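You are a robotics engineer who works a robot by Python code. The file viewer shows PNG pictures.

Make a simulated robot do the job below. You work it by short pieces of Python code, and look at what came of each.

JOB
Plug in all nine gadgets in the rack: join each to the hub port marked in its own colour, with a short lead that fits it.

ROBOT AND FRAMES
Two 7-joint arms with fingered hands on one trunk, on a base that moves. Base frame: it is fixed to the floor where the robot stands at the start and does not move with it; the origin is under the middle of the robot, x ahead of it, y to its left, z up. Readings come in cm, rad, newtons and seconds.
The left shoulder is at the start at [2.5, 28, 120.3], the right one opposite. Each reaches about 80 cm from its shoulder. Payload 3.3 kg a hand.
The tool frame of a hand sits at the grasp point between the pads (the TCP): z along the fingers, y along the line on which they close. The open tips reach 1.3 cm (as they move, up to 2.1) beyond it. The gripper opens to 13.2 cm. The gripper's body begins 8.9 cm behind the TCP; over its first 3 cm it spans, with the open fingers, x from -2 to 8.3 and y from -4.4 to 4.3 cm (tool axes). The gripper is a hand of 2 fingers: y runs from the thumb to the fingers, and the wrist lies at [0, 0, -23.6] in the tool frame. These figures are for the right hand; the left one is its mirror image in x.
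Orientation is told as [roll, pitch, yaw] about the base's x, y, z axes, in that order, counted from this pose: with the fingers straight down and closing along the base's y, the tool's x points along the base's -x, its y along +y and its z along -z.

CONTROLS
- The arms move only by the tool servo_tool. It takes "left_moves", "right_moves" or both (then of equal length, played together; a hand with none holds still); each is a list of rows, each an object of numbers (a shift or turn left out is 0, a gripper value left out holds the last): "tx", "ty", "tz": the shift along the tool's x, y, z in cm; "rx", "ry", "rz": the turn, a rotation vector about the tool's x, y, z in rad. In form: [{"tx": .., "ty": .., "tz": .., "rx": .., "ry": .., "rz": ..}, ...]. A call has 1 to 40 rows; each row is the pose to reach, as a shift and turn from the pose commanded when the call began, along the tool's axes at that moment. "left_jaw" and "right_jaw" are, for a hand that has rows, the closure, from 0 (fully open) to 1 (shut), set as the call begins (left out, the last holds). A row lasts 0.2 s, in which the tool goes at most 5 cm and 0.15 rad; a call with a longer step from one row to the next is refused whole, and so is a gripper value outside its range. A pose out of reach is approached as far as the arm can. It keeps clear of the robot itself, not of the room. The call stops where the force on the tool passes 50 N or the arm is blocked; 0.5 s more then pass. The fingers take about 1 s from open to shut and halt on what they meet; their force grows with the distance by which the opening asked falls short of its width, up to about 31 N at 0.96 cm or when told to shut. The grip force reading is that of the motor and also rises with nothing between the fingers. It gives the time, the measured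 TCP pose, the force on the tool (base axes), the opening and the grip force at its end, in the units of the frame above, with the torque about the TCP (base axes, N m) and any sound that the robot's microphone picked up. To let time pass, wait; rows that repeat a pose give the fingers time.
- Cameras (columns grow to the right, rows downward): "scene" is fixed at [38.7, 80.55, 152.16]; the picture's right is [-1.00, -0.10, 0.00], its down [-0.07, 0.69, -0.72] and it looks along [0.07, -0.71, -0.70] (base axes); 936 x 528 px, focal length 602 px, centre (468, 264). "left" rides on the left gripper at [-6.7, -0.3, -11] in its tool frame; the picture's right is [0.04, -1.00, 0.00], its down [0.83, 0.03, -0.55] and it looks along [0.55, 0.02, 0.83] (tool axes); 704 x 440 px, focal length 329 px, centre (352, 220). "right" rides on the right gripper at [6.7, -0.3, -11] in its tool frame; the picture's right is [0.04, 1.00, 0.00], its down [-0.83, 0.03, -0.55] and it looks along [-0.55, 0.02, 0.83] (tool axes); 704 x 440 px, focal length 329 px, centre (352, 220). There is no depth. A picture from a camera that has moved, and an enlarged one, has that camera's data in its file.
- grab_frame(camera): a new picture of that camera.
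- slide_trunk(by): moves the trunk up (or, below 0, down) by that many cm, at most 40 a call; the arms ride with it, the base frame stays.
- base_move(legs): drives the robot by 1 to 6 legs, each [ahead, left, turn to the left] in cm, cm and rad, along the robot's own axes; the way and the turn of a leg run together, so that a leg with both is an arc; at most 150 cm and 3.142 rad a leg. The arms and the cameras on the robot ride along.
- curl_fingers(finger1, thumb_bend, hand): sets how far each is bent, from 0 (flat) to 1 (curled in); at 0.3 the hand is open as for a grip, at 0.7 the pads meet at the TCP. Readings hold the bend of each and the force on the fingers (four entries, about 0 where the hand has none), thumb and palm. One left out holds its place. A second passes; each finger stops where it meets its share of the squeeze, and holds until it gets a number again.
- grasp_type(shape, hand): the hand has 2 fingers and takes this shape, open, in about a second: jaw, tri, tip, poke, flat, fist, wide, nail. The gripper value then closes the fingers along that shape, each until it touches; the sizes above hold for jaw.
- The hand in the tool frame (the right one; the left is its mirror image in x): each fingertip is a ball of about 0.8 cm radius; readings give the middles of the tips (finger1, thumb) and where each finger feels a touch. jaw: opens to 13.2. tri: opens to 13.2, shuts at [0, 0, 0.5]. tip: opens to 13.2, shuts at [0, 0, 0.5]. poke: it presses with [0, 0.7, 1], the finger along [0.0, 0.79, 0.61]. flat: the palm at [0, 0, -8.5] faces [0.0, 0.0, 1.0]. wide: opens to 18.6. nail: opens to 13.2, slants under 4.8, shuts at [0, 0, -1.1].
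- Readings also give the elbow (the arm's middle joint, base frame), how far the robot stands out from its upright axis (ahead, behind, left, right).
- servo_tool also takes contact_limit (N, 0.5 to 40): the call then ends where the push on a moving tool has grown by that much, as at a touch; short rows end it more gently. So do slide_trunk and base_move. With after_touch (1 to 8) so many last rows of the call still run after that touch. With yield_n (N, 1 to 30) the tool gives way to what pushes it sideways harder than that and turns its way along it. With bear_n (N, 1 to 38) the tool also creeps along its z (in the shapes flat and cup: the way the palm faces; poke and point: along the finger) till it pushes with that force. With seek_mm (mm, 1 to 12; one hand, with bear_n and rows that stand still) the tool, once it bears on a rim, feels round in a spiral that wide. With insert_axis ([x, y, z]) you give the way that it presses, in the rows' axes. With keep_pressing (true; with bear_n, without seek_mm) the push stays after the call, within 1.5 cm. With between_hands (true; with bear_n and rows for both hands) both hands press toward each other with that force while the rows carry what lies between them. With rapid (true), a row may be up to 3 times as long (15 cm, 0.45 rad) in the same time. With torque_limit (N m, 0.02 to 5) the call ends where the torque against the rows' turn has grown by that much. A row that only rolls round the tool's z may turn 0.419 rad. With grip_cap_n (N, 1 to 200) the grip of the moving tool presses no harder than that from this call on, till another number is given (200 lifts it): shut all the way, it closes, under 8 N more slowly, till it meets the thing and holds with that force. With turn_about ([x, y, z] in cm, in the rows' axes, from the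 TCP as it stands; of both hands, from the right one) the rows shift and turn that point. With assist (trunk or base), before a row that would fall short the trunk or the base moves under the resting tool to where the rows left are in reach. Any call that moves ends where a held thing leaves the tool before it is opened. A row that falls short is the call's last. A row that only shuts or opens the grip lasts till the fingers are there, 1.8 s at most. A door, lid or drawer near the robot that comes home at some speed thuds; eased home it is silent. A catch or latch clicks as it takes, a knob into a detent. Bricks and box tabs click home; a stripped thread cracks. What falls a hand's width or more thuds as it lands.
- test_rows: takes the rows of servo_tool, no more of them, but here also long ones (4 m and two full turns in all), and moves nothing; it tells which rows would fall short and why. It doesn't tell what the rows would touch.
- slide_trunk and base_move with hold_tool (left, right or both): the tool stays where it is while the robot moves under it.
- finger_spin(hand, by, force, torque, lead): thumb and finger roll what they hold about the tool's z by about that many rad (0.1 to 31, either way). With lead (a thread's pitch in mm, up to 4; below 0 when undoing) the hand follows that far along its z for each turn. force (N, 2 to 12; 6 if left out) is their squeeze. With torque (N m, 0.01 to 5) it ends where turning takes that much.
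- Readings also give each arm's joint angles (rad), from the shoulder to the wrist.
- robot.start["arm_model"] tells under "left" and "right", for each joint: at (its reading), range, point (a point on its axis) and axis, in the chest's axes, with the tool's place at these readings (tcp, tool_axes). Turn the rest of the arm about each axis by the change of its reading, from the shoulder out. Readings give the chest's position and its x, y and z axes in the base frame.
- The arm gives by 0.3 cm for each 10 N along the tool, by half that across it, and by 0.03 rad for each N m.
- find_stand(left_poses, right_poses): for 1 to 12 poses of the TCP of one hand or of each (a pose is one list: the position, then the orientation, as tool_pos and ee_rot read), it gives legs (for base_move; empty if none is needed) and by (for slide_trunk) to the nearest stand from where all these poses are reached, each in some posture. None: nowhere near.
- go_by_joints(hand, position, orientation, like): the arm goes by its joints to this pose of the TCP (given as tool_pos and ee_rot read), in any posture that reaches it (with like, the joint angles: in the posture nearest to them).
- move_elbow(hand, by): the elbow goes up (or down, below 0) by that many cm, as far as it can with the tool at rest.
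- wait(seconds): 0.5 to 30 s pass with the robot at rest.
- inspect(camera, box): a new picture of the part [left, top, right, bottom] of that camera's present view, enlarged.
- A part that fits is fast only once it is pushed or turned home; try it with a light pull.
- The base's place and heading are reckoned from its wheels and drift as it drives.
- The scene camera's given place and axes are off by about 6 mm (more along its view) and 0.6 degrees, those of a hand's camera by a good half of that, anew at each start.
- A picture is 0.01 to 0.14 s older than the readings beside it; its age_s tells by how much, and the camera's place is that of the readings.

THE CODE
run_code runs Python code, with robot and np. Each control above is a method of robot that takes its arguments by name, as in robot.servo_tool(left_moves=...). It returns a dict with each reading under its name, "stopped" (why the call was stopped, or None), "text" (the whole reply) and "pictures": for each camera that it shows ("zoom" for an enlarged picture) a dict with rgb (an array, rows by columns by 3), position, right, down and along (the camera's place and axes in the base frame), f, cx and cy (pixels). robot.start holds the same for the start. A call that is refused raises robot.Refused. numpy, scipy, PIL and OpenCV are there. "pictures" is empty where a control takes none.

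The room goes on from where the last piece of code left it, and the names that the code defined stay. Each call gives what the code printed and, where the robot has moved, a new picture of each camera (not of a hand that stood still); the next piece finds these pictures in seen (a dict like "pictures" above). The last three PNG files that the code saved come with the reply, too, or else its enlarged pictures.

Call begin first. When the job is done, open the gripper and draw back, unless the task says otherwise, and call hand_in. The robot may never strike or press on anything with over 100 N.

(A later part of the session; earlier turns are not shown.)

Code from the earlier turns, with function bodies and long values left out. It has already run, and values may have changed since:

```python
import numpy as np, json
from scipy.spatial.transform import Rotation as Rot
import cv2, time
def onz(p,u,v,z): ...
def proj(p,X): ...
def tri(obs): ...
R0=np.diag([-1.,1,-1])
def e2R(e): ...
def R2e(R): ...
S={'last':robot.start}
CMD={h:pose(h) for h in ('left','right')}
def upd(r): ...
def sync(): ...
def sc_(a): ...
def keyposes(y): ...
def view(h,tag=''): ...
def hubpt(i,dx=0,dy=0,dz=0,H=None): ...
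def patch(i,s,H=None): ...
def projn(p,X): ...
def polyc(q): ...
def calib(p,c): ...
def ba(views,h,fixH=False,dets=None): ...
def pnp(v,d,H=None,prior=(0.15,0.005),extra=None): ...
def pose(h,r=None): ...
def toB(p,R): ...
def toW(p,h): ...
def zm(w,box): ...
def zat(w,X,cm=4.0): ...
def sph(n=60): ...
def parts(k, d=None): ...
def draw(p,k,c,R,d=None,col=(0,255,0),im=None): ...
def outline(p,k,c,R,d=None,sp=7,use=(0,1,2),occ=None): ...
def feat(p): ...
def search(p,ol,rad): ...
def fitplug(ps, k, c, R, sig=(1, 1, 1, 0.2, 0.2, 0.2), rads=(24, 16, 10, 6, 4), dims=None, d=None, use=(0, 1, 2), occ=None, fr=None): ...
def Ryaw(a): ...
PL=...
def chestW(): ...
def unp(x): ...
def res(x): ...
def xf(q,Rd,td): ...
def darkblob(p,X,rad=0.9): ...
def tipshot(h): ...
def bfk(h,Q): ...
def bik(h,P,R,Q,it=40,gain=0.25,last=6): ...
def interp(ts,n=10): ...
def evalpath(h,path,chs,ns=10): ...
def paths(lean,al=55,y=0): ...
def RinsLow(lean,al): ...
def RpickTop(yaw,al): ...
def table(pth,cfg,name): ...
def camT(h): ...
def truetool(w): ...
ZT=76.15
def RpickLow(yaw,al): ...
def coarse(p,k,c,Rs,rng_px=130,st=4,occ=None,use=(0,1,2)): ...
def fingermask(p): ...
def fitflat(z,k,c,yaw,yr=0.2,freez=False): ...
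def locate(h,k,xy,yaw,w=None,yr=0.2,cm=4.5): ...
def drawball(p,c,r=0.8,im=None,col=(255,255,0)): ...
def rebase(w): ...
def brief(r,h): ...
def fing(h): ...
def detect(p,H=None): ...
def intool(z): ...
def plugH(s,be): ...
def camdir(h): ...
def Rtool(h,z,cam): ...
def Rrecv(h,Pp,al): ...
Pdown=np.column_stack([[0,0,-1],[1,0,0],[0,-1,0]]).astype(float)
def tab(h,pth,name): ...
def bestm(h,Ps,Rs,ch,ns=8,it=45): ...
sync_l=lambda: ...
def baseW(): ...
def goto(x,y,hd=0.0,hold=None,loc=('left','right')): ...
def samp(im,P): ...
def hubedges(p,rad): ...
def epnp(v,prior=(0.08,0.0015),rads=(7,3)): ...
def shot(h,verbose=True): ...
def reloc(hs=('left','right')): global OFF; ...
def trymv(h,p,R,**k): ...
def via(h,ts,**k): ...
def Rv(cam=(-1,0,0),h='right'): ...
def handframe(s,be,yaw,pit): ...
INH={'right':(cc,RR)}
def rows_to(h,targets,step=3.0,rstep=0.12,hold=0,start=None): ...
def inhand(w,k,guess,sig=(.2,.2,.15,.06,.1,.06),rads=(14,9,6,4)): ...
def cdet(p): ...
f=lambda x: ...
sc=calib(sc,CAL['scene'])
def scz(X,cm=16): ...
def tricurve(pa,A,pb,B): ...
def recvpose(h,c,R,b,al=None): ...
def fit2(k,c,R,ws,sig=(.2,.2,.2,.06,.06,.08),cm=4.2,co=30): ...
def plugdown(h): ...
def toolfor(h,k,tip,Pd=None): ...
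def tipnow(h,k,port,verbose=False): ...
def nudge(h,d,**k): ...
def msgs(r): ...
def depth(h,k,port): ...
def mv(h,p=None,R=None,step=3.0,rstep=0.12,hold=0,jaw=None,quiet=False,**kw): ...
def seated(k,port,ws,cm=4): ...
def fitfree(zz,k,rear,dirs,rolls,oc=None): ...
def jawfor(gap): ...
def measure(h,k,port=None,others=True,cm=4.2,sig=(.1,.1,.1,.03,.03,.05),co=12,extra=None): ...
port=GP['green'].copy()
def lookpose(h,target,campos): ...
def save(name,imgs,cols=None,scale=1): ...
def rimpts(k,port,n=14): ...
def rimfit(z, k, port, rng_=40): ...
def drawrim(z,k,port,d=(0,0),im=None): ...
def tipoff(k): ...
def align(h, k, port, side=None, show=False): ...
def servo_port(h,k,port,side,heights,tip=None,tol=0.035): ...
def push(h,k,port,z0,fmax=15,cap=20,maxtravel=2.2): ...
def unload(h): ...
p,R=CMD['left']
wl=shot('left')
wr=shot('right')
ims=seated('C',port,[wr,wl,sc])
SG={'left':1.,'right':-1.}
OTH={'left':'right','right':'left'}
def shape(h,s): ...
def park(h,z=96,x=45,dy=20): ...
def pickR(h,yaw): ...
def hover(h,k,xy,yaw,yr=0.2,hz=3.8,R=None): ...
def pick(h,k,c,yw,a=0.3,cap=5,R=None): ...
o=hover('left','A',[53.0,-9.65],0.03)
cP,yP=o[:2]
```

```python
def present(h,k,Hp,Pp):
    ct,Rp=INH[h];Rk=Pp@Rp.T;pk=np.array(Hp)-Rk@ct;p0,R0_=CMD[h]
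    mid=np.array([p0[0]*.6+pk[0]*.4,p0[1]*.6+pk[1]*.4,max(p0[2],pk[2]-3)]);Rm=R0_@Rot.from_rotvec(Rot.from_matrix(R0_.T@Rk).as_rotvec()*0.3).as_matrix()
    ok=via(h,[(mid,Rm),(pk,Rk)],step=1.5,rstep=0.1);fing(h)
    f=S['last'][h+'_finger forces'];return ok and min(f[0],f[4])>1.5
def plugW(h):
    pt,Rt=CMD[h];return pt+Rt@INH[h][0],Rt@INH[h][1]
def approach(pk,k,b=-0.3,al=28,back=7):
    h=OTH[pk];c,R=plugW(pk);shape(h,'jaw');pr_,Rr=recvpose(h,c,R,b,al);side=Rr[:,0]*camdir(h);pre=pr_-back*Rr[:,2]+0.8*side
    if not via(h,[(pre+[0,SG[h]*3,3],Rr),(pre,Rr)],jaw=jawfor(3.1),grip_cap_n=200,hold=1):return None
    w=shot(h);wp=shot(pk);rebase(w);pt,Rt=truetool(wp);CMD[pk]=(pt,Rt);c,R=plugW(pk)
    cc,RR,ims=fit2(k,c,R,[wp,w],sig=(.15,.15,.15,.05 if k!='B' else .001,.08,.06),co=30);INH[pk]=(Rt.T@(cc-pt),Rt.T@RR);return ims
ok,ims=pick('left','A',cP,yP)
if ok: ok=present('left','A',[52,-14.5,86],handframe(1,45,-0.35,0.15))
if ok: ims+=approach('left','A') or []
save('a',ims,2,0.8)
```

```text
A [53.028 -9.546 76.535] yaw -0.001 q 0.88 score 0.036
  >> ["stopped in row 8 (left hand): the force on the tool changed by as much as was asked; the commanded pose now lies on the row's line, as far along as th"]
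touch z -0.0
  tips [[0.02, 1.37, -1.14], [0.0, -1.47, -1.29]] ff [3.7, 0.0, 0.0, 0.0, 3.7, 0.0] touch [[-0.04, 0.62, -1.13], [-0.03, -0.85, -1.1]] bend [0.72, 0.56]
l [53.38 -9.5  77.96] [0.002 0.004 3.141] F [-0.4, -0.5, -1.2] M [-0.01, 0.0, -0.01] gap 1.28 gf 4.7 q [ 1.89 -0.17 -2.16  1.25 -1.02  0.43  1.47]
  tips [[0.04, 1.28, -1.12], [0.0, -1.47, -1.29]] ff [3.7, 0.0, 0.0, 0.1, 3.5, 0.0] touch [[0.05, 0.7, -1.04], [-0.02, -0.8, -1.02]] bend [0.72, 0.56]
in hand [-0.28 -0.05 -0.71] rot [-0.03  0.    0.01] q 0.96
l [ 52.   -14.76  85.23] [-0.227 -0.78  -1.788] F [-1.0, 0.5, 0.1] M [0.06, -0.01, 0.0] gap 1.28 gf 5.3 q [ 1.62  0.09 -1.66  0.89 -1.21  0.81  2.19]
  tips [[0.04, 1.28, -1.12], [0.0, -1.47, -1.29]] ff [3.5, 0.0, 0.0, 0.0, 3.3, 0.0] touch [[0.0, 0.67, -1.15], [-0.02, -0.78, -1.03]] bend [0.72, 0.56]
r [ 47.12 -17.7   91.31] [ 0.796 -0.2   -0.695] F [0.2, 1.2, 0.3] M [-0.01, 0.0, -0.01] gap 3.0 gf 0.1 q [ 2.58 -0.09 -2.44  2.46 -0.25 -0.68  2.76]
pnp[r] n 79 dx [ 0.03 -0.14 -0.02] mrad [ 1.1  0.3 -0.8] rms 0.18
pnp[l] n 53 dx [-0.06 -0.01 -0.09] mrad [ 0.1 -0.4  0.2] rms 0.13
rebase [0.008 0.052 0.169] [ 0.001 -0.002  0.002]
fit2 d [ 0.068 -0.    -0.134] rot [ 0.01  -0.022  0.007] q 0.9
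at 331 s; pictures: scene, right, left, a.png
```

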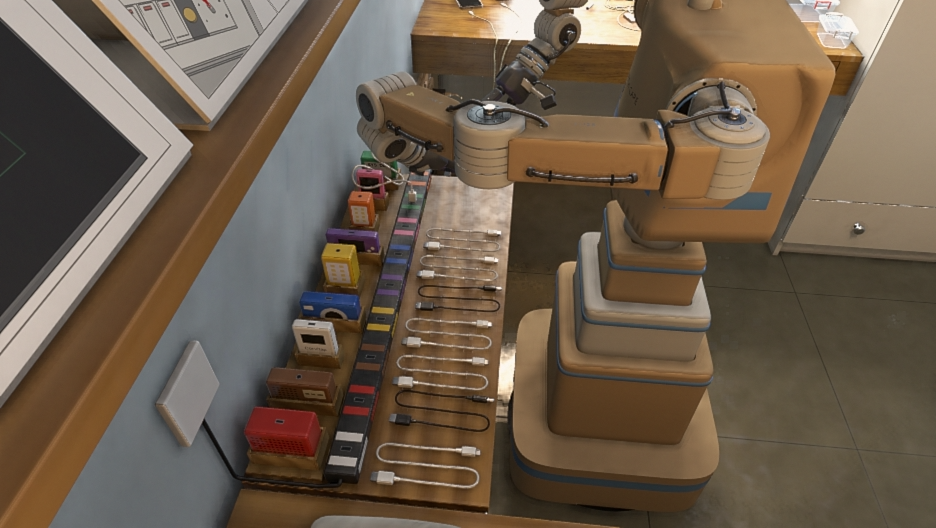

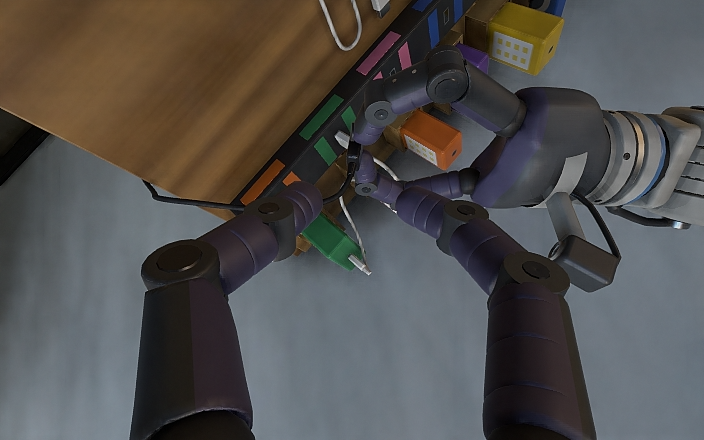

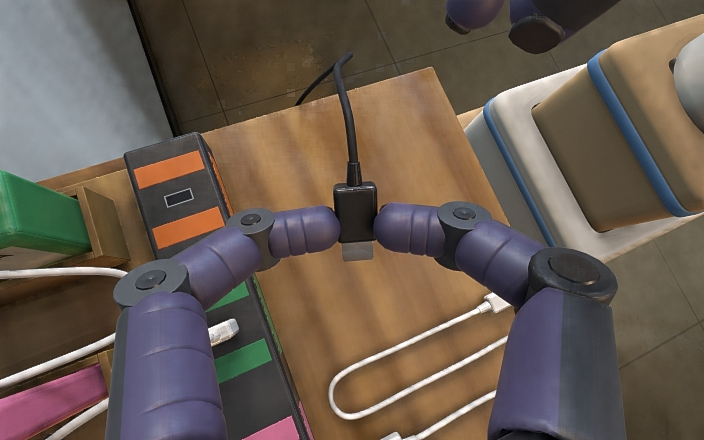

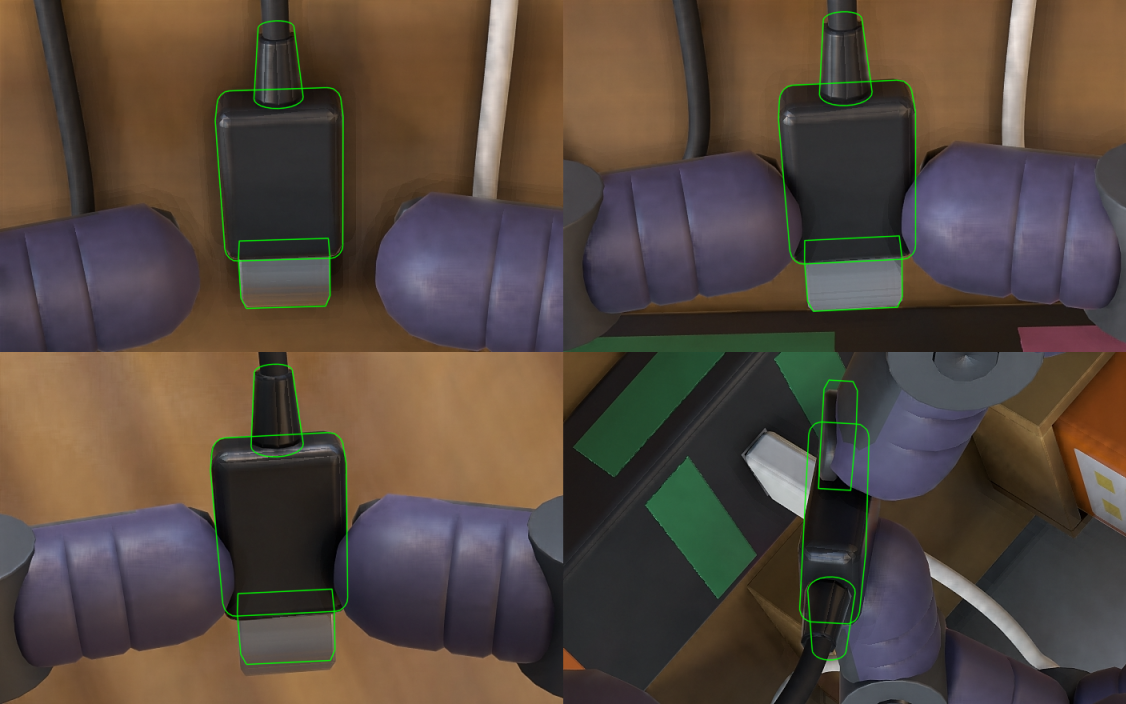

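```python
def take(pk,k,b=-0.3,al=28,cap=12):
    h=OTH[pk];c,R=plugW(pk);pr_,Rr=recvpose(h,c,R,b,al);side=Rr[:,0]*camdir(h)
    mv(h,pr_-2.2*Rr[:,2]+0.5*side,Rr,step=1.2,hold=1,quiet=True)
    w=shot(h,False);wp=shot(pk,False);CMD[h]=truetool(w);CMD[pk]=truetool(wp);c,R=plugW(pk)
    c,R,ims=fit2(k,c,R,[wp,w],sig=(.15,.15,.15,.05 if k!='B' else .001,.15,.06),co=20);pt,Rt=CMD[pk];INH[pk]=(Rt.T@(c-pt),Rt.T@R)
    pr_,Rr=recvpose(h,c,R,b,al)
    r=mv(h,pr_,Rr,step=0.5,rstep=0.05,hold=1,contact_limit=2.5,quiet=True)
    if r['stopped']:return False,ims
    mv(h,jaw=jawfor(PL[k]['T']+0.5),hold=3,quiet=True)
    r=mv(h,jaw=1.0,hold=6,grip_cap_n=cap);fing(h);f=r[h+'_finger forces'];INH[h]=(Rr.T@(c-pr_),Rr.T@R)
    tips=np.array(r[h+'_fingertips']);tc=r.get(h+'_touch')
    return min(f[0],f[4])>4 and tc and tc[0] and tc[1] and tc[0][1]-tc[1][1]>0.35,ims
def letgo(pk,k):
    h=OTH[pk];c,R=plugW(h);mv(pk,jaw=jawfor(4.3),hold=4,quiet=True);p,Rk=CMD[pk]
    mv(pk,p+2.5*R[:,0]-1.5*Rk[:,2],Rk,step=1.0,quiet=True);mv(pk,p+3.5*R[:,0]-9*Rk[:,2],Rk,step=2.0,quiet=True,hold=1);fing(h)
    return measure(h,k,sig=(.2,.2,.15,.06 if k!='B' else .001,.08,.1),co=24)[1]
ok,ims=take('left','A');print(ok)
wl=shot('left');wr=shot('right');c,R=plugW('right');save('a',ims+[draw(zat(wl,c,4.2),'A',c,R),draw(zat(wr,c,4.2),'A',c,R)],2,0.8)
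```

```text
fit2 d [-0.013 -0.     0.064] rot [-0.022 -0.101 -0.005] q 0.95
r [ 51.82 -15.03  86.4 ] [ 0.904 -0.161 -0.718] F [0.4, 0.8, 0.4] M [0.0, 0.04, 0.0] gap 0.83 gf 12.2 q [ 2.06  0.15 -2.3   2.23 -0.35 -0.84  2.35]
  tips [[0.01, 0.98, 0.41], [0.0, -1.05, 0.38]] ff [9.4, 0.0, 0.0, 0.0, 9.0, 0.1] touch [[-0.05, 0.49, 0.49], [-0.02, -0.4, 0.33]] bend [0.7, 0.68]
True
pnp[l] n 56 dx [-0.06 -0.02 -0.1 ] mrad [ 0.2 -0.4  0.2] rms 0.1
pnp[r] n 80 dx [ 0.05 -0.04  0.01] mrad [ 0.3  0.4 -0.1] rms 0.22
at 338 s; pictures: scene, right, a.png
```

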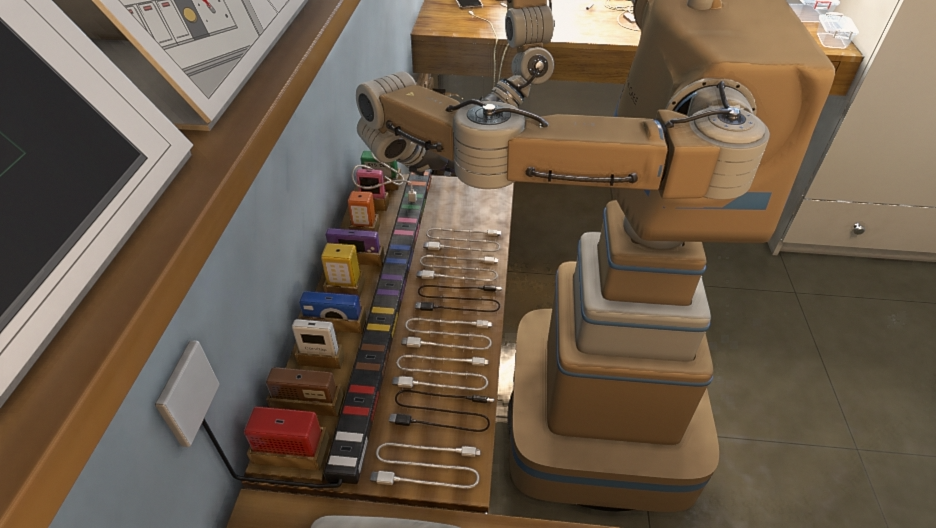

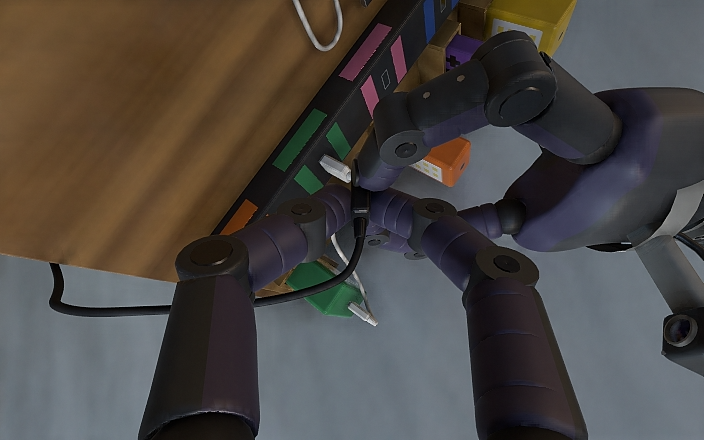

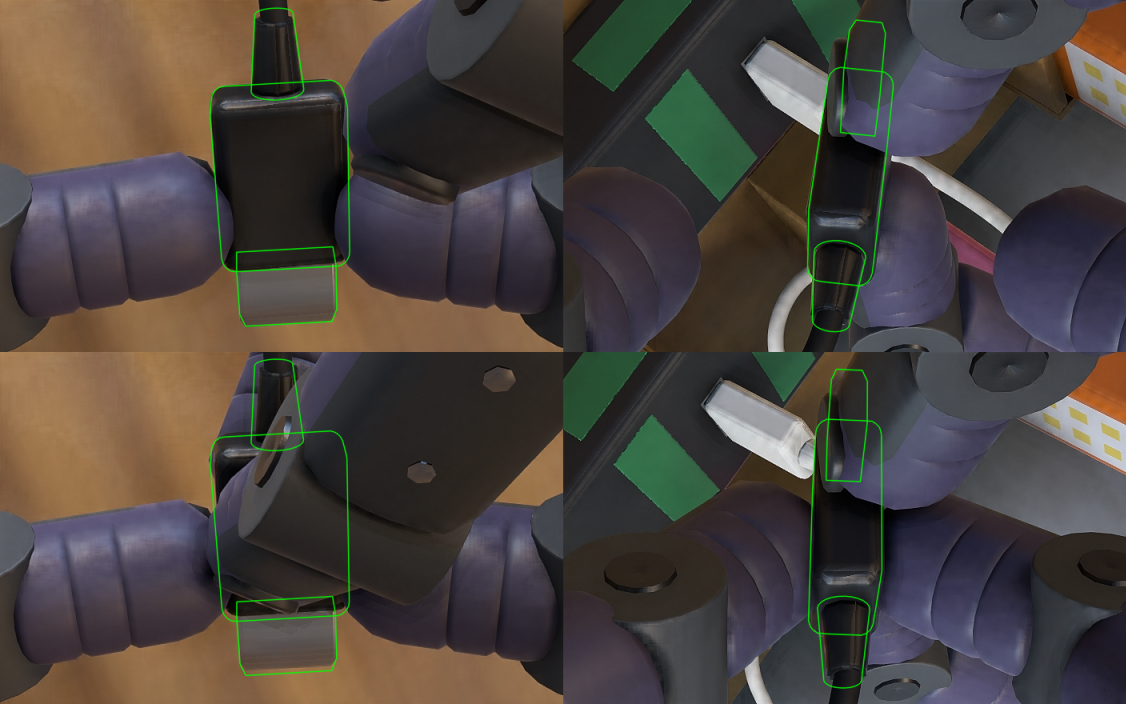

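```python
ims=letgo('left','A')
pv,Rv_=lookpose('left',[52,-22,86],np.array([48,18,100.]))
p,R=CMD['left'];print(R2e(R),R2e(Rv_),pv)
shape('left','jaw')
via('left',[(pv,Rv_)],jaw=0.1,grip_cap_n=200)
p,R=CMD['right']
via('right',[(p+[0,-2,12],R),(np.array([52,-15,110]),R)],step=1.5,contact_limit=4);fing('right');upd(robot.wait(seconds=3))
save('a',ims+[scz([52,-20,95],45)],3)
```

```text
tips [[0.04, 0.86, 0.4], [-0.07, -1.02, 0.3]] ff [9.2, 0.0, 0.1, 0.1, 9.3, 0.0] touch [[-0.01, 0.33, 0.36], [-0.05, -0.37, 0.29]] bend [0.7, 0.68]
pnp[r] n 79 dx [ 0.06 -0.03  0.02] mrad [ 0.2  0.3 -0. ] rms 0.23
pnp[l] n 101 dx [-0.07 -0.1  -0.16] mrad [-0.  -0.3 -0.1] rms 0.16
fit2 d [-0.086  0.028  0.045] rot [-0.004 -0.01  -0.006] q 0.94
pinch in plug [-0.3   0.02 -0.04] closing [ 0.01  -0.004  1.   ] alpha 27.7
[-0.228 -0.782 -1.779] [-0.    0.66  1.67] [49.019  6.166 95.541]
l [48.96  5.97 95.49] [-0.002  0.655  1.666] F [-0.3, -0.4, -0.1] M [0.02, 0.03, -0.04] gap 11.66 gf 0.1 q [ 2.35  0.97 -2.18  2.   -0.74  0.6  -0.21]
r [ 52.11 -15.18 109.91] [ 0.905 -0.165 -0.719] F [0.0, 0.3, -0.4] M [-0.02, 0.01, -0.01] gap 0.76 gf 12.2 q [ 2.66  0.35 -1.95  2.15 -0.66 -0.05  2.63]
  tips [[0.04, 0.86, 0.4], [-0.07, -1.02, 0.3]] ff [9.7, 0.1, 0.0, 0.0, 9.8, 0.1] touch [[0.02, 0.41, 0.34], [-0.02, -0.35, 0.41]] bend [0.7, 0.68]
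at 365 s; pictures: scene, right, left, a.png
```

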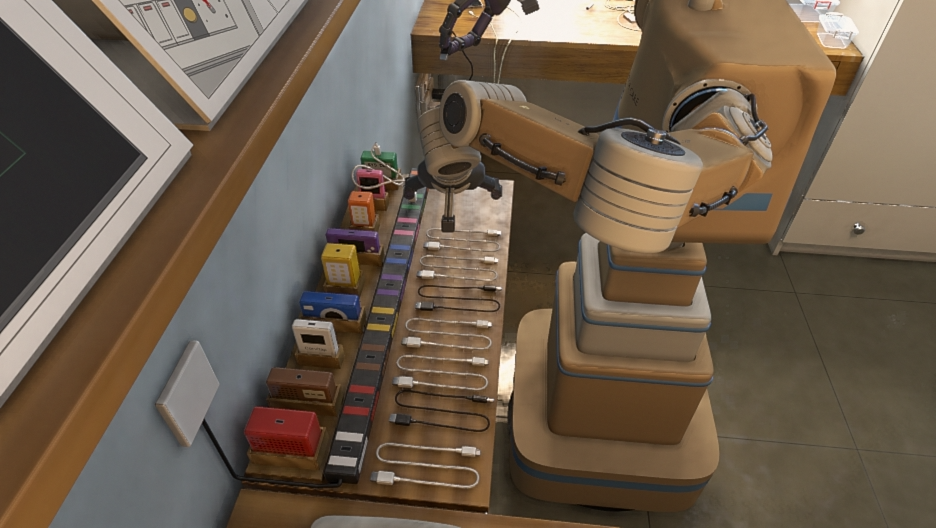

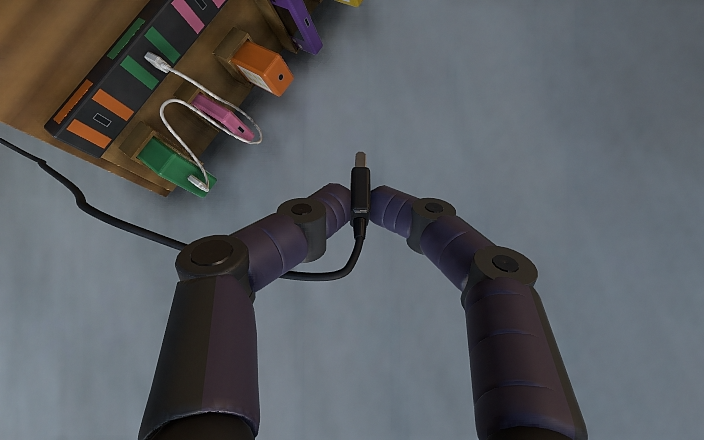

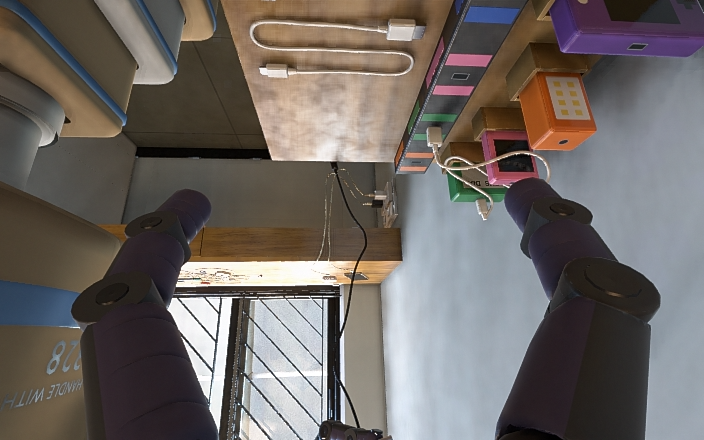

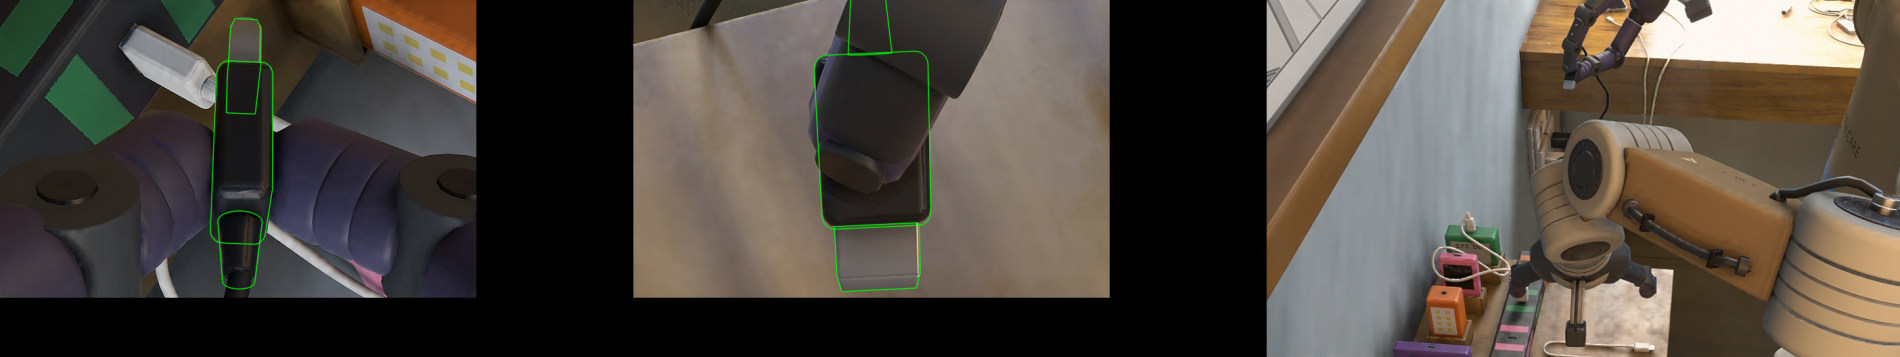

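```python
p,R=CMD['right']
via('right',[(p+[0,0,7],R),(p+[2,8,9],R)],step=0.8,contact_limit=4);fing('right');upd(robot.wait(seconds=5))
wl=shot('left');wr=shot('right');save('a',[zat(wl,[51,-16,85],14),zat(wr,[51,-16,85],14)])
```

```text
r [ 54.    -7.24 118.9 ] [ 0.901 -0.165 -0.718] F [-0.1, 0.3, -0.6] M [-0.03, 0.01, 0.02] gap 0.68 gf 11.9 q [ 2.65  0.11 -1.75  1.64 -0.83  0.22  2.52]
  tips [[0.04, 0.86, 0.4], [-0.07, -1.02, 0.3]] ff [9.3, 0.0, 0.1, 0.0, 9.4, 0.0] touch [[-0.02, 0.45, 0.33], [-0.01, -0.4, 0.39]] bend [0.7, 0.68]
pnp[l] n 48 dx [-0.04  0.01 -0.01] mrad [-0.2 -0.4 -0. ] rms 0.12
pnp[r] n 63 dx [-0.1  -0.07  0.  ] mrad [ 1.7 -0.4 -0.1] rms 0.16
at 381 s; pictures: scene, right, a.png
```

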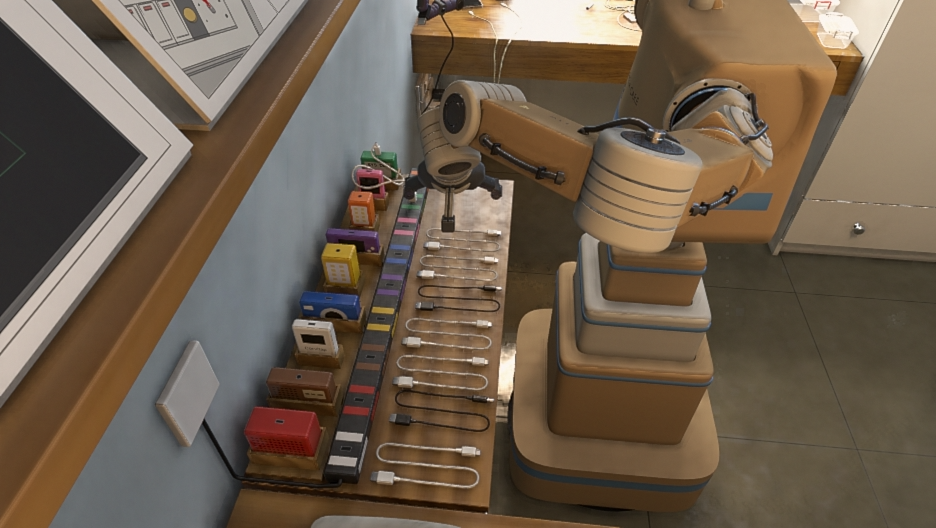

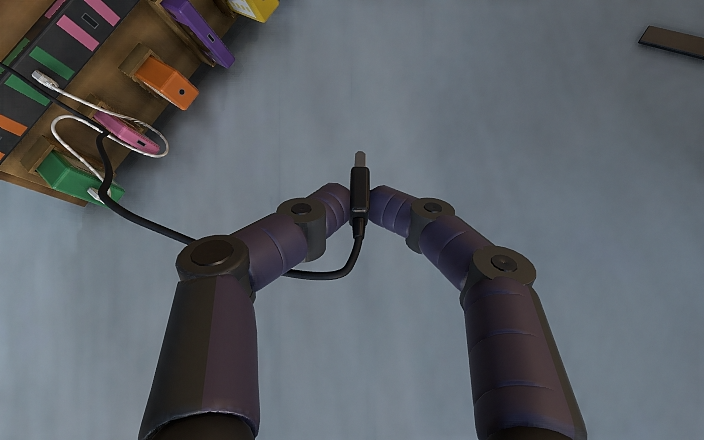

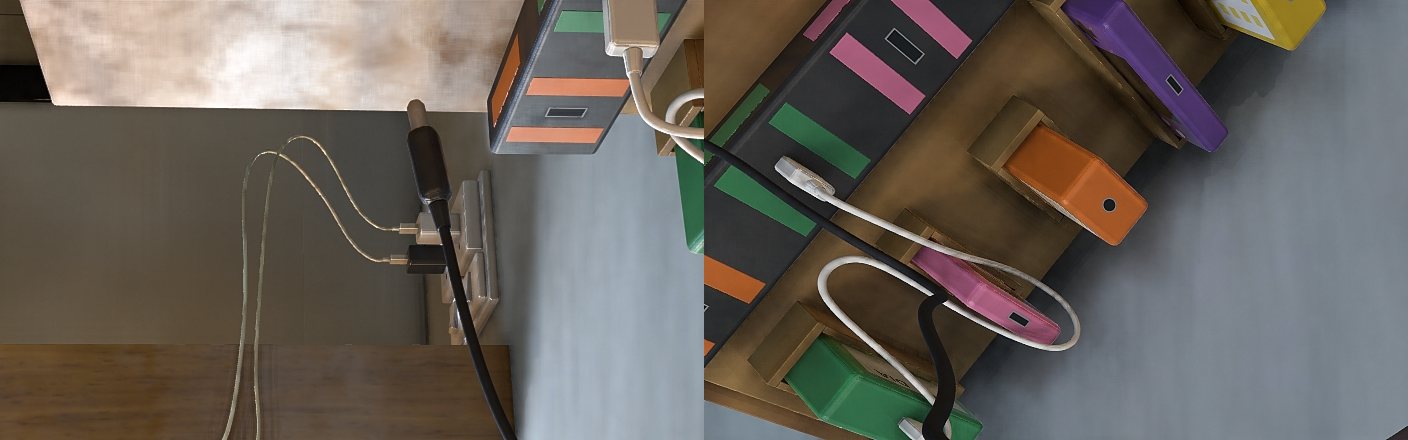

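```python
z1=zat(wl,onz(wl,*proj(wl,[53.5,-12,85]),85),6);upd(robot.wait(seconds=0.7));z2=zat(wl,onz(wl,*proj(wl,[53.5,-12,85]),85),6)
Rr=Rrecv('left',Pdown,28)
via('left',[([47,2,94],e2R([0,0.4,2.6])),([46,-8,90],Rr)],jaw=jawfor(4),hold=3)
wl2=shot('left');z3=zat(wl2,[53.5,-12,85],10);save('a',[z1,z2,z3],3)
```

```text
l [45.82 -8.18 89.87] [-0.001  0.486  3.138] F [-0.1, 0.4, 0.0] M [-0.01, 0.0, 0.04] gap 4.02 gf 0.1 q [ 2.38 -0.12 -1.92  2.18 -1.11 -0.    2.26]
pnp[l] n 195 dx [-0.    0.01  0.07] mrad [-0.3 -0.3  0.3] rms 0.23
at 387 s; pictures: scene, left, a.png
```

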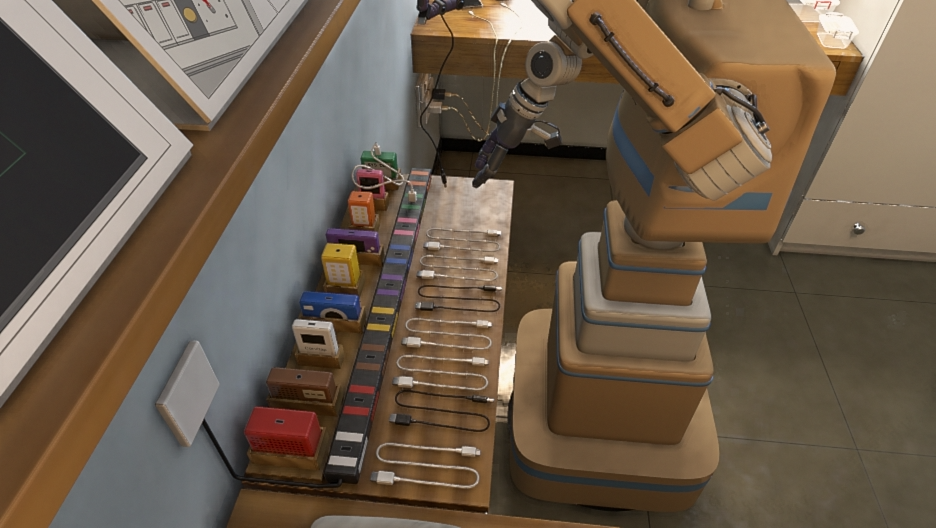

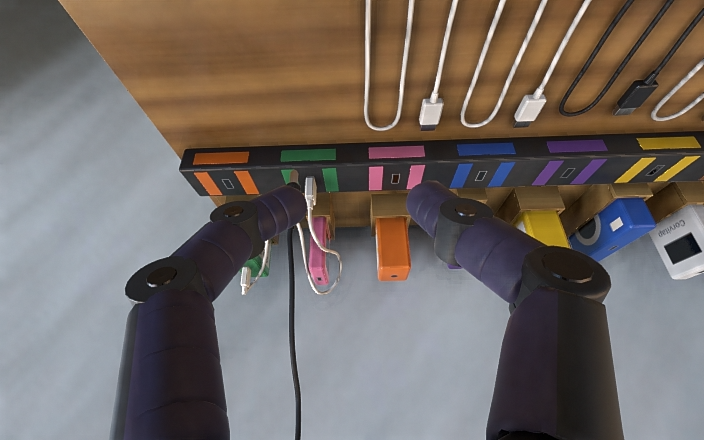

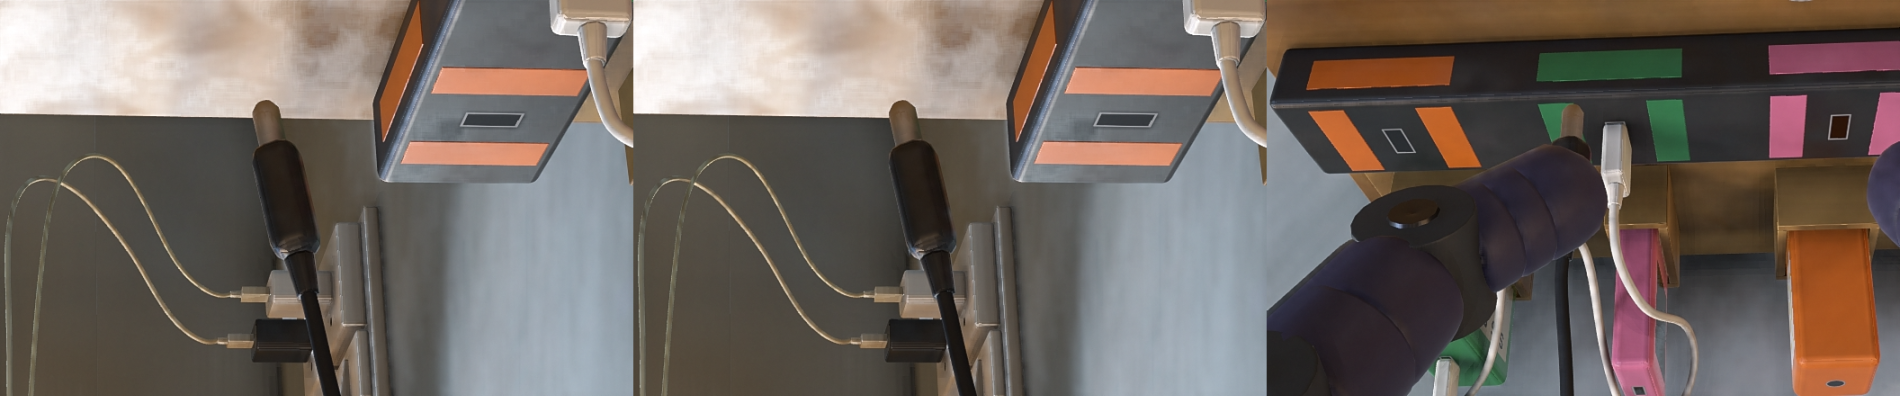

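```python
k9=704*3/1900
tp=tri([(z1,265*k9,101*k9),(z3,(1573-1267)*k9,105*k9)]);print(tp)
c0=tp[0]+[0,0,2.05];zs_=scz(c0,6)
cc,RR,dd,q=fitplug([z1,zs_],'B',c0,Pdown,sig=(.3,.3,.3,.001,.2,.2),rads=(20,14,9,6,4),dims='LWlw');print(cc,RR[:,0],{a:round(float(b),3) for a,b in dd.items()},q)
ims=[draw(z1,'B',cc,RR,dd),draw(zs_,'B',cc,RR,dd)]
pr_,Rr=recvpose('left',cc,RR,-0.25)
via('left',[(pr_-3*Rr[:,2]+[-1,0,0],Rr)],step=1.5,hold=2,jaw=jawfor(3.0))
wl=shot('left');rebase(wl);z4=zat(wl,cc,4.5)
cc,RR,dd,q=fitplug([z1,zs_,z4],'B',cc,RR,d=dd,sig=(.3,.3,.3,.001,.2,.2),rads=(14,9,6,4),dims='LWlw',occ=[None,None,fingermask(z4)]);print(cc,RR[:,0],{a:round(float(b),3) for a,b in dd.items()},q)
save('a',[draw(z,'B',cc,RR,dd) for z in (z1,zs_,z4)],3)
```

```text
(array([ 52.622, -12.269,  82.754]), [0.013, 0.013])
[ 52.919 -12.007  84.85 ] [-0.09  -0.063 -0.994] {'L': 2.209, 'W': 0.801, 'T': 0.801, 'l': 0.932, 'w': 0.533, 't': 0.533} 0.8732394366197183
l [ 50.4  -11.79  88.23] [ 0.067  0.4   -3.118] F [-1.1, -0.3, 0.3] M [0.01, -0.01, 0.02] gap 2.95 gf 0.1 q [ 2.26 -0.13 -2.    1.88 -1.02  0.06  2.  ]
pnp[l] n 162 dx [-0.01  0.04  0.01] mrad [-0.3 -0.2  1.4] rms 0.21
rebase [-0.168 -0.069 -0.012] [ 0.002 -0.003 -0.003]
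[ 53.032 -12.143  84.861] [-0.13  -0.071 -0.989] {'L': 2.24, 'W': 0.953, 'T': 0.953, 'l': 1.075, 'w': 0.52, 't': 0.52} 0.8473282442748091
at 388 s; pictures: scene, left, a.png
```

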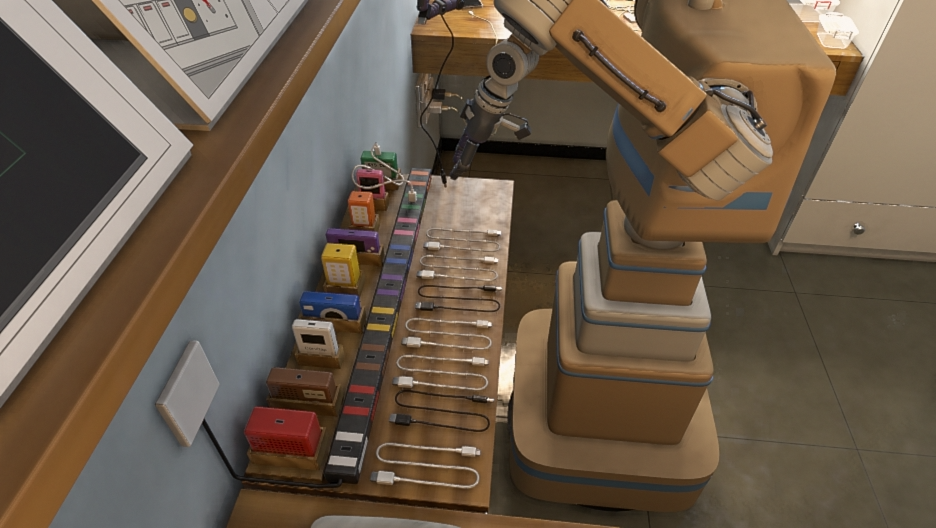

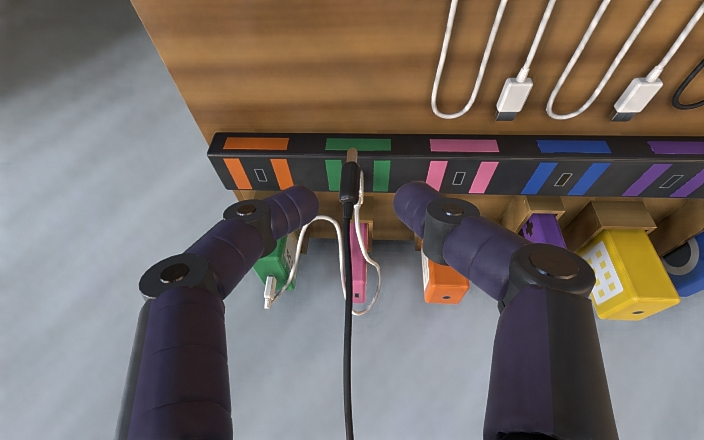

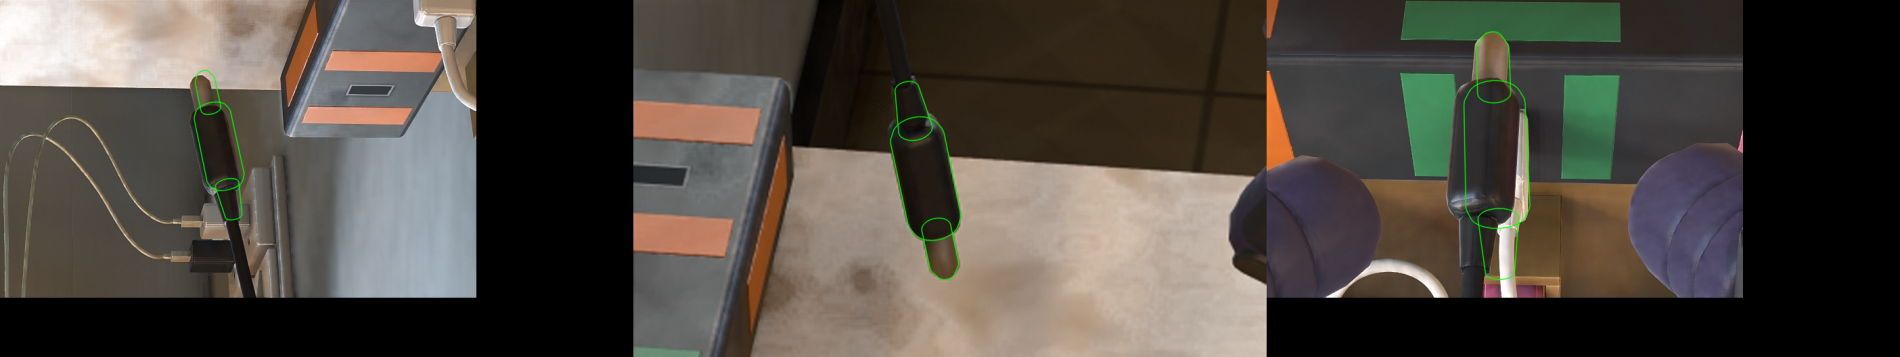

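```python
TONE={'t':'dark'}
def tonemap(p):
    key='tone'+TONE['t']
    if key not in p:
        im=cv2.GaussianBlur(p['rgb'].astype(np.float32),(0,0),1.0);v=im.mean(2);ch=(im.max(2)-im.min(2))/(v+25)
        p[key]=(1/(1+np.exp((v-62)/10))*1/(1+np.exp((ch-0.3)/0.06)) if TONE['t']=='dark' else 1/(1+np.exp((70-v)/12))*1/(1+np.exp((ch-0.3)/0.05))).astype(np.float32)
    return p[key]
def search(p,ol,rad):
    F=feat(p);uv=np.array([o[4] for o in ol]);n=np.array([o[5] for o in ol]);s=np.arange(-rad-2,rad+2.1,1.);body=np.array([o[0]!=1 for o in ol])
    xy=uv[:,None]+n[:,None]*s[None,:,None];v=samp(F,xy)
    g=np.linalg.norm(v[:,4:]-v[:,:-4],axis=2);ss=s[2:-2]
    tm=np.minimum(samp(tonemap(p),(xy-3.5*n[:,None]))[:,2:-2],samp(tonemap(p),(xy-8*n[:,None]))[:,2:-2]+0.3);g=np.minimum(g,0.6)*np.where(body[:,None],0.05+0.95*tm,1)
    gw=g*np.exp(-.5*(ss/(rad*0.9))**2);j=gw.argmax(1)
    return uv+n*ss[j][:,None],np.clip(g[np.arange(len(j)),j]/0.3,0,1)
def coarse(p,k,c,Rs,rng_px=130,st=4,occ=None,use=(0,1,2)):
    F=cv2.GaussianBlur(feat(p),(0,0),2.0);gx=cv2.Sobel(F,cv2.CV_32F,1,0,ksize=3)/8;gy=cv2.Sobel(F,cv2.CV_32F,0,1,ksize=3)/8;tm=tonemap(p)
    Hh,W=F.shape[:2];s=np.arange(-rng_px,rng_px+1,st);dx,dy=[a.ravel() for a in np.meshgrid(s,s)];best=(-1,)
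    for R in Rs:
        ol=outline(p,k,c,R,sp=10,use=use)
        if not ol:continue
        uv=np.array([o[4] for o in ol]).astype(int);n=np.array([o[5] for o in ol]).astype(np.float32);body=np.array([o[0]!=1 for o in ol]);ni=(n*5).round().astype(int)
        X=(uv[:,0][None]+dx[:,None]);Y=(uv[:,1][None]+dy[:,None]);ok=(X>=0)&(X<W)&(Y>=0)&(Y<Hh);X=X.clip(0,W-1);Y=Y.clip(0,Hh-1)
        gn=np.linalg.norm(gx[Y,X]*n[None,:,:1]+gy[Y,X]*n[None,:,1:],axis=2);gt=np.linalg.norm(-gx[Y,X]*n[None,:,1:]+gy[Y,X]*n[None,:,:1],axis=2)
        g=np.clip(gn-1.5*gt,0,0.05)*ok*np.where(body[None],0.15+0.85*tm[(Y-ni[:,1]).clip(0,Hh-1),(X-ni[:,0]).clip(0,W-1)],1)
        if occ is not None: g=np.where(occ[Y,X],0.015,g)
        scv=g.mean(1);j=scv.argmax()
        if scv[j]>best[0]:best=(scv[j],R,dx[j],dy[j])
    if best[0]<0: return proj(p,c),Rs[0],0
    uv=proj(p,c)+np.array(best[2:]);return uv,best[1],best[0]
def frame_p(p,wref=(1,0,0)):
    p=np.array(p,float);p/=np.linalg.norm(p);w=np.array(wref,float);w=w-p*(w@p);w/=np.linalg.norm(w);return np.column_stack([p,w,np.cross(p,w)])
a=tri([(z4,332,49),(zs_,462,409)]);b=tri([(z4,304,393),(zs_,402,118)]);print(a,b)
R=frame_p(a[0]-b[0]);c=a[0]-R[:,0]*2.0
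zs2=scz(c,6);z5=zat(wl,c,4.5);PL['B']=dict(L=2.22,W=1.0,T=1.0,l=0.95,w=0.54,t=0.54)
cc,RR,dd,q=fitplug([zs2,z5],'B',c,R,sig=(.3,.3,.3,.001,.2,.2),rads=(12,8,5,4),dims='LWlw',occ=[None,fingermask(z5)]);print(cc,RR[:,0],{a:round(float(b),3) for a,b in dd.items()},q)
save('a',[draw(z,'B',cc,RR,dd) for z in (zs2,z5)])
```

```text
(array([ 52.745, -12.326,  82.594]), [0.011, 0.011]) (array([ 53.372, -12.424,  86.719]), [0.026, 0.026])
[ 53.083 -12.341  84.813] [-0.158  0.02  -0.987] {'L': 2.179, 'W': 0.989, 'T': 0.989, 'l': 1.04, 'w': 0.554, 't': 0.554} 0.9611650485436893
at 388 s; pictures: a.png
```

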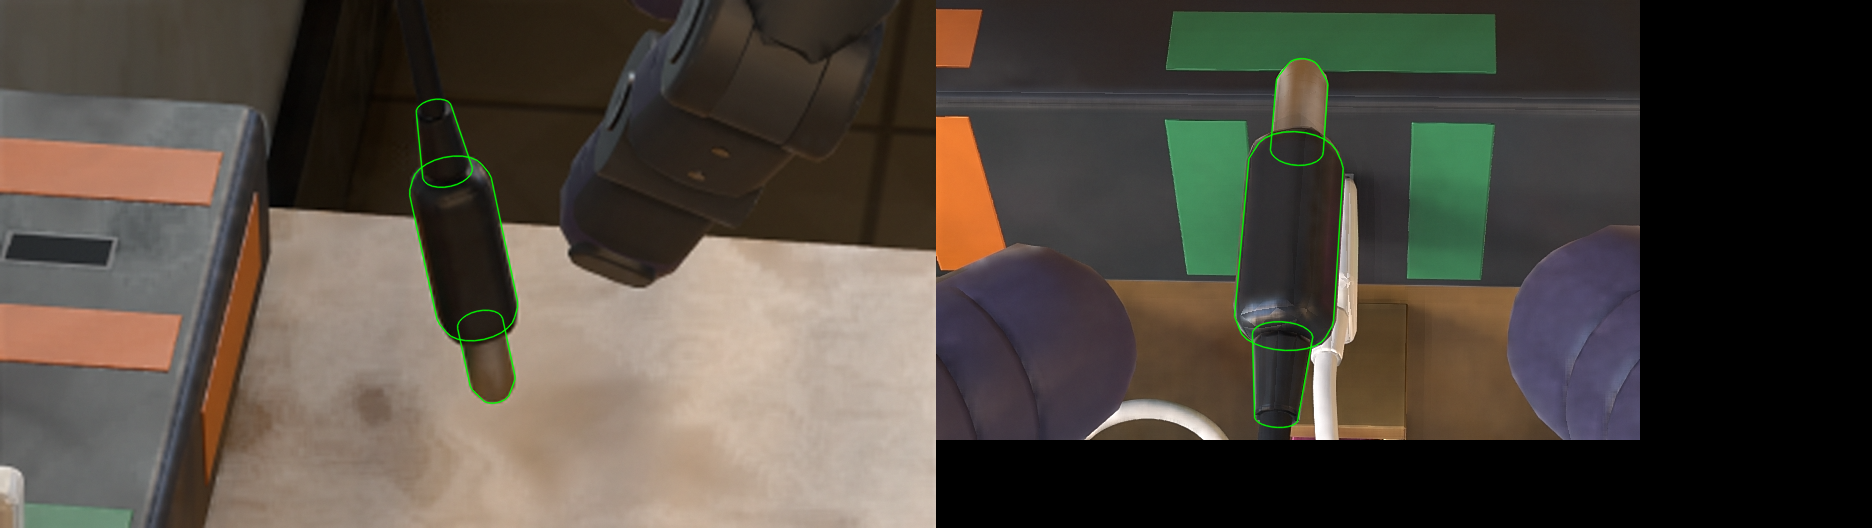

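```python
PL['B']=dict(L=2.2,W=1.0,T=1.0,l=1.0,w=0.55,t=0.55)
def pinchfree(h,k,c,R,b=-0.3,al=28,cap=12,side=None):
    pr_,Rr=recvpose(h,c,R,b,al)
    mv(h,pr_,Rr,step=0.6,rstep=0.05,hold=2,quiet=True)
    for it in range(3):
        w=shot(h,False);CMD[h]=truetool(w);z=zat(w,c,4.2);zz=[z]+([side(c)] if side else [])
        c2,R2,_,q=fitplug(zz,k,c,R,sig=(.1,.05 if not side else .1,.15,.001 if k=='B' else .1,.04,.04),rads=(14,9,6,4),occ=[fingermask(x) for x in zz])
        pr_,Rr2=recvpose(h,c2,R2,b,al);e=pr_-CMD[h][0];print('moved',(R.T@(c2-c)).round(2),'err',(R.T@e).round(2),'q',round(q,2));c,R=c2,R2
        if np.abs(R.T@e).max()<0.07:break
        nudge(h,e)
    ims=[draw(x,k,c,R) for x in zz]
    mv(h,jaw=jawfor(PL[k]['T']+0.5),hold=3,quiet=True);r=mv(h,jaw=1.0,hold=7,grip_cap_n=cap);fing(h)
    pt,Rt=CMD[h];INH[h]=(Rt.T@(c-pt),Rt.T@R);return ims
ims=pinchfree('left','B',cc,RR,-0.25,side=lambda c:scz(c,6))
c,R=plugW('left');wl=shot('left');z=zat(wl,c,4.2);save('a',ims+[draw(z,'B',c,R),draw(scz(c,6),'B',c,R)],2,0.8)
```

```text
moved [0.04 0.1  0.06] err [-0.04  0.06  0.09] q 0.98
moved [-0.01  0.04  0.02] err [0.05 0.04 0.07] q 0.97
l [ 53.2  -12.4   85.38] [-0.023  0.33   3.137] F [0.5, 0.6, 0.3] M [0.01, 0.02, -0.02] gap 0.01 gf 11.9 q [ 2.17 -0.23 -2.09  1.61 -1.02  0.18  1.83]
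  tips [[-0.03, 0.55, 0.48], [-0.01, -0.68, 0.36]] ff [0.0, 0.1, 0.0, 0.0, 0.0, 0.0] touch None bend [0.71, 0.7]
pnp[l] n 147 dx [-0.12  0.07 -0.02] mrad [-0.1  1.   1.4] rms 0.2
at 396 s; pictures: scene, left, a.png
```

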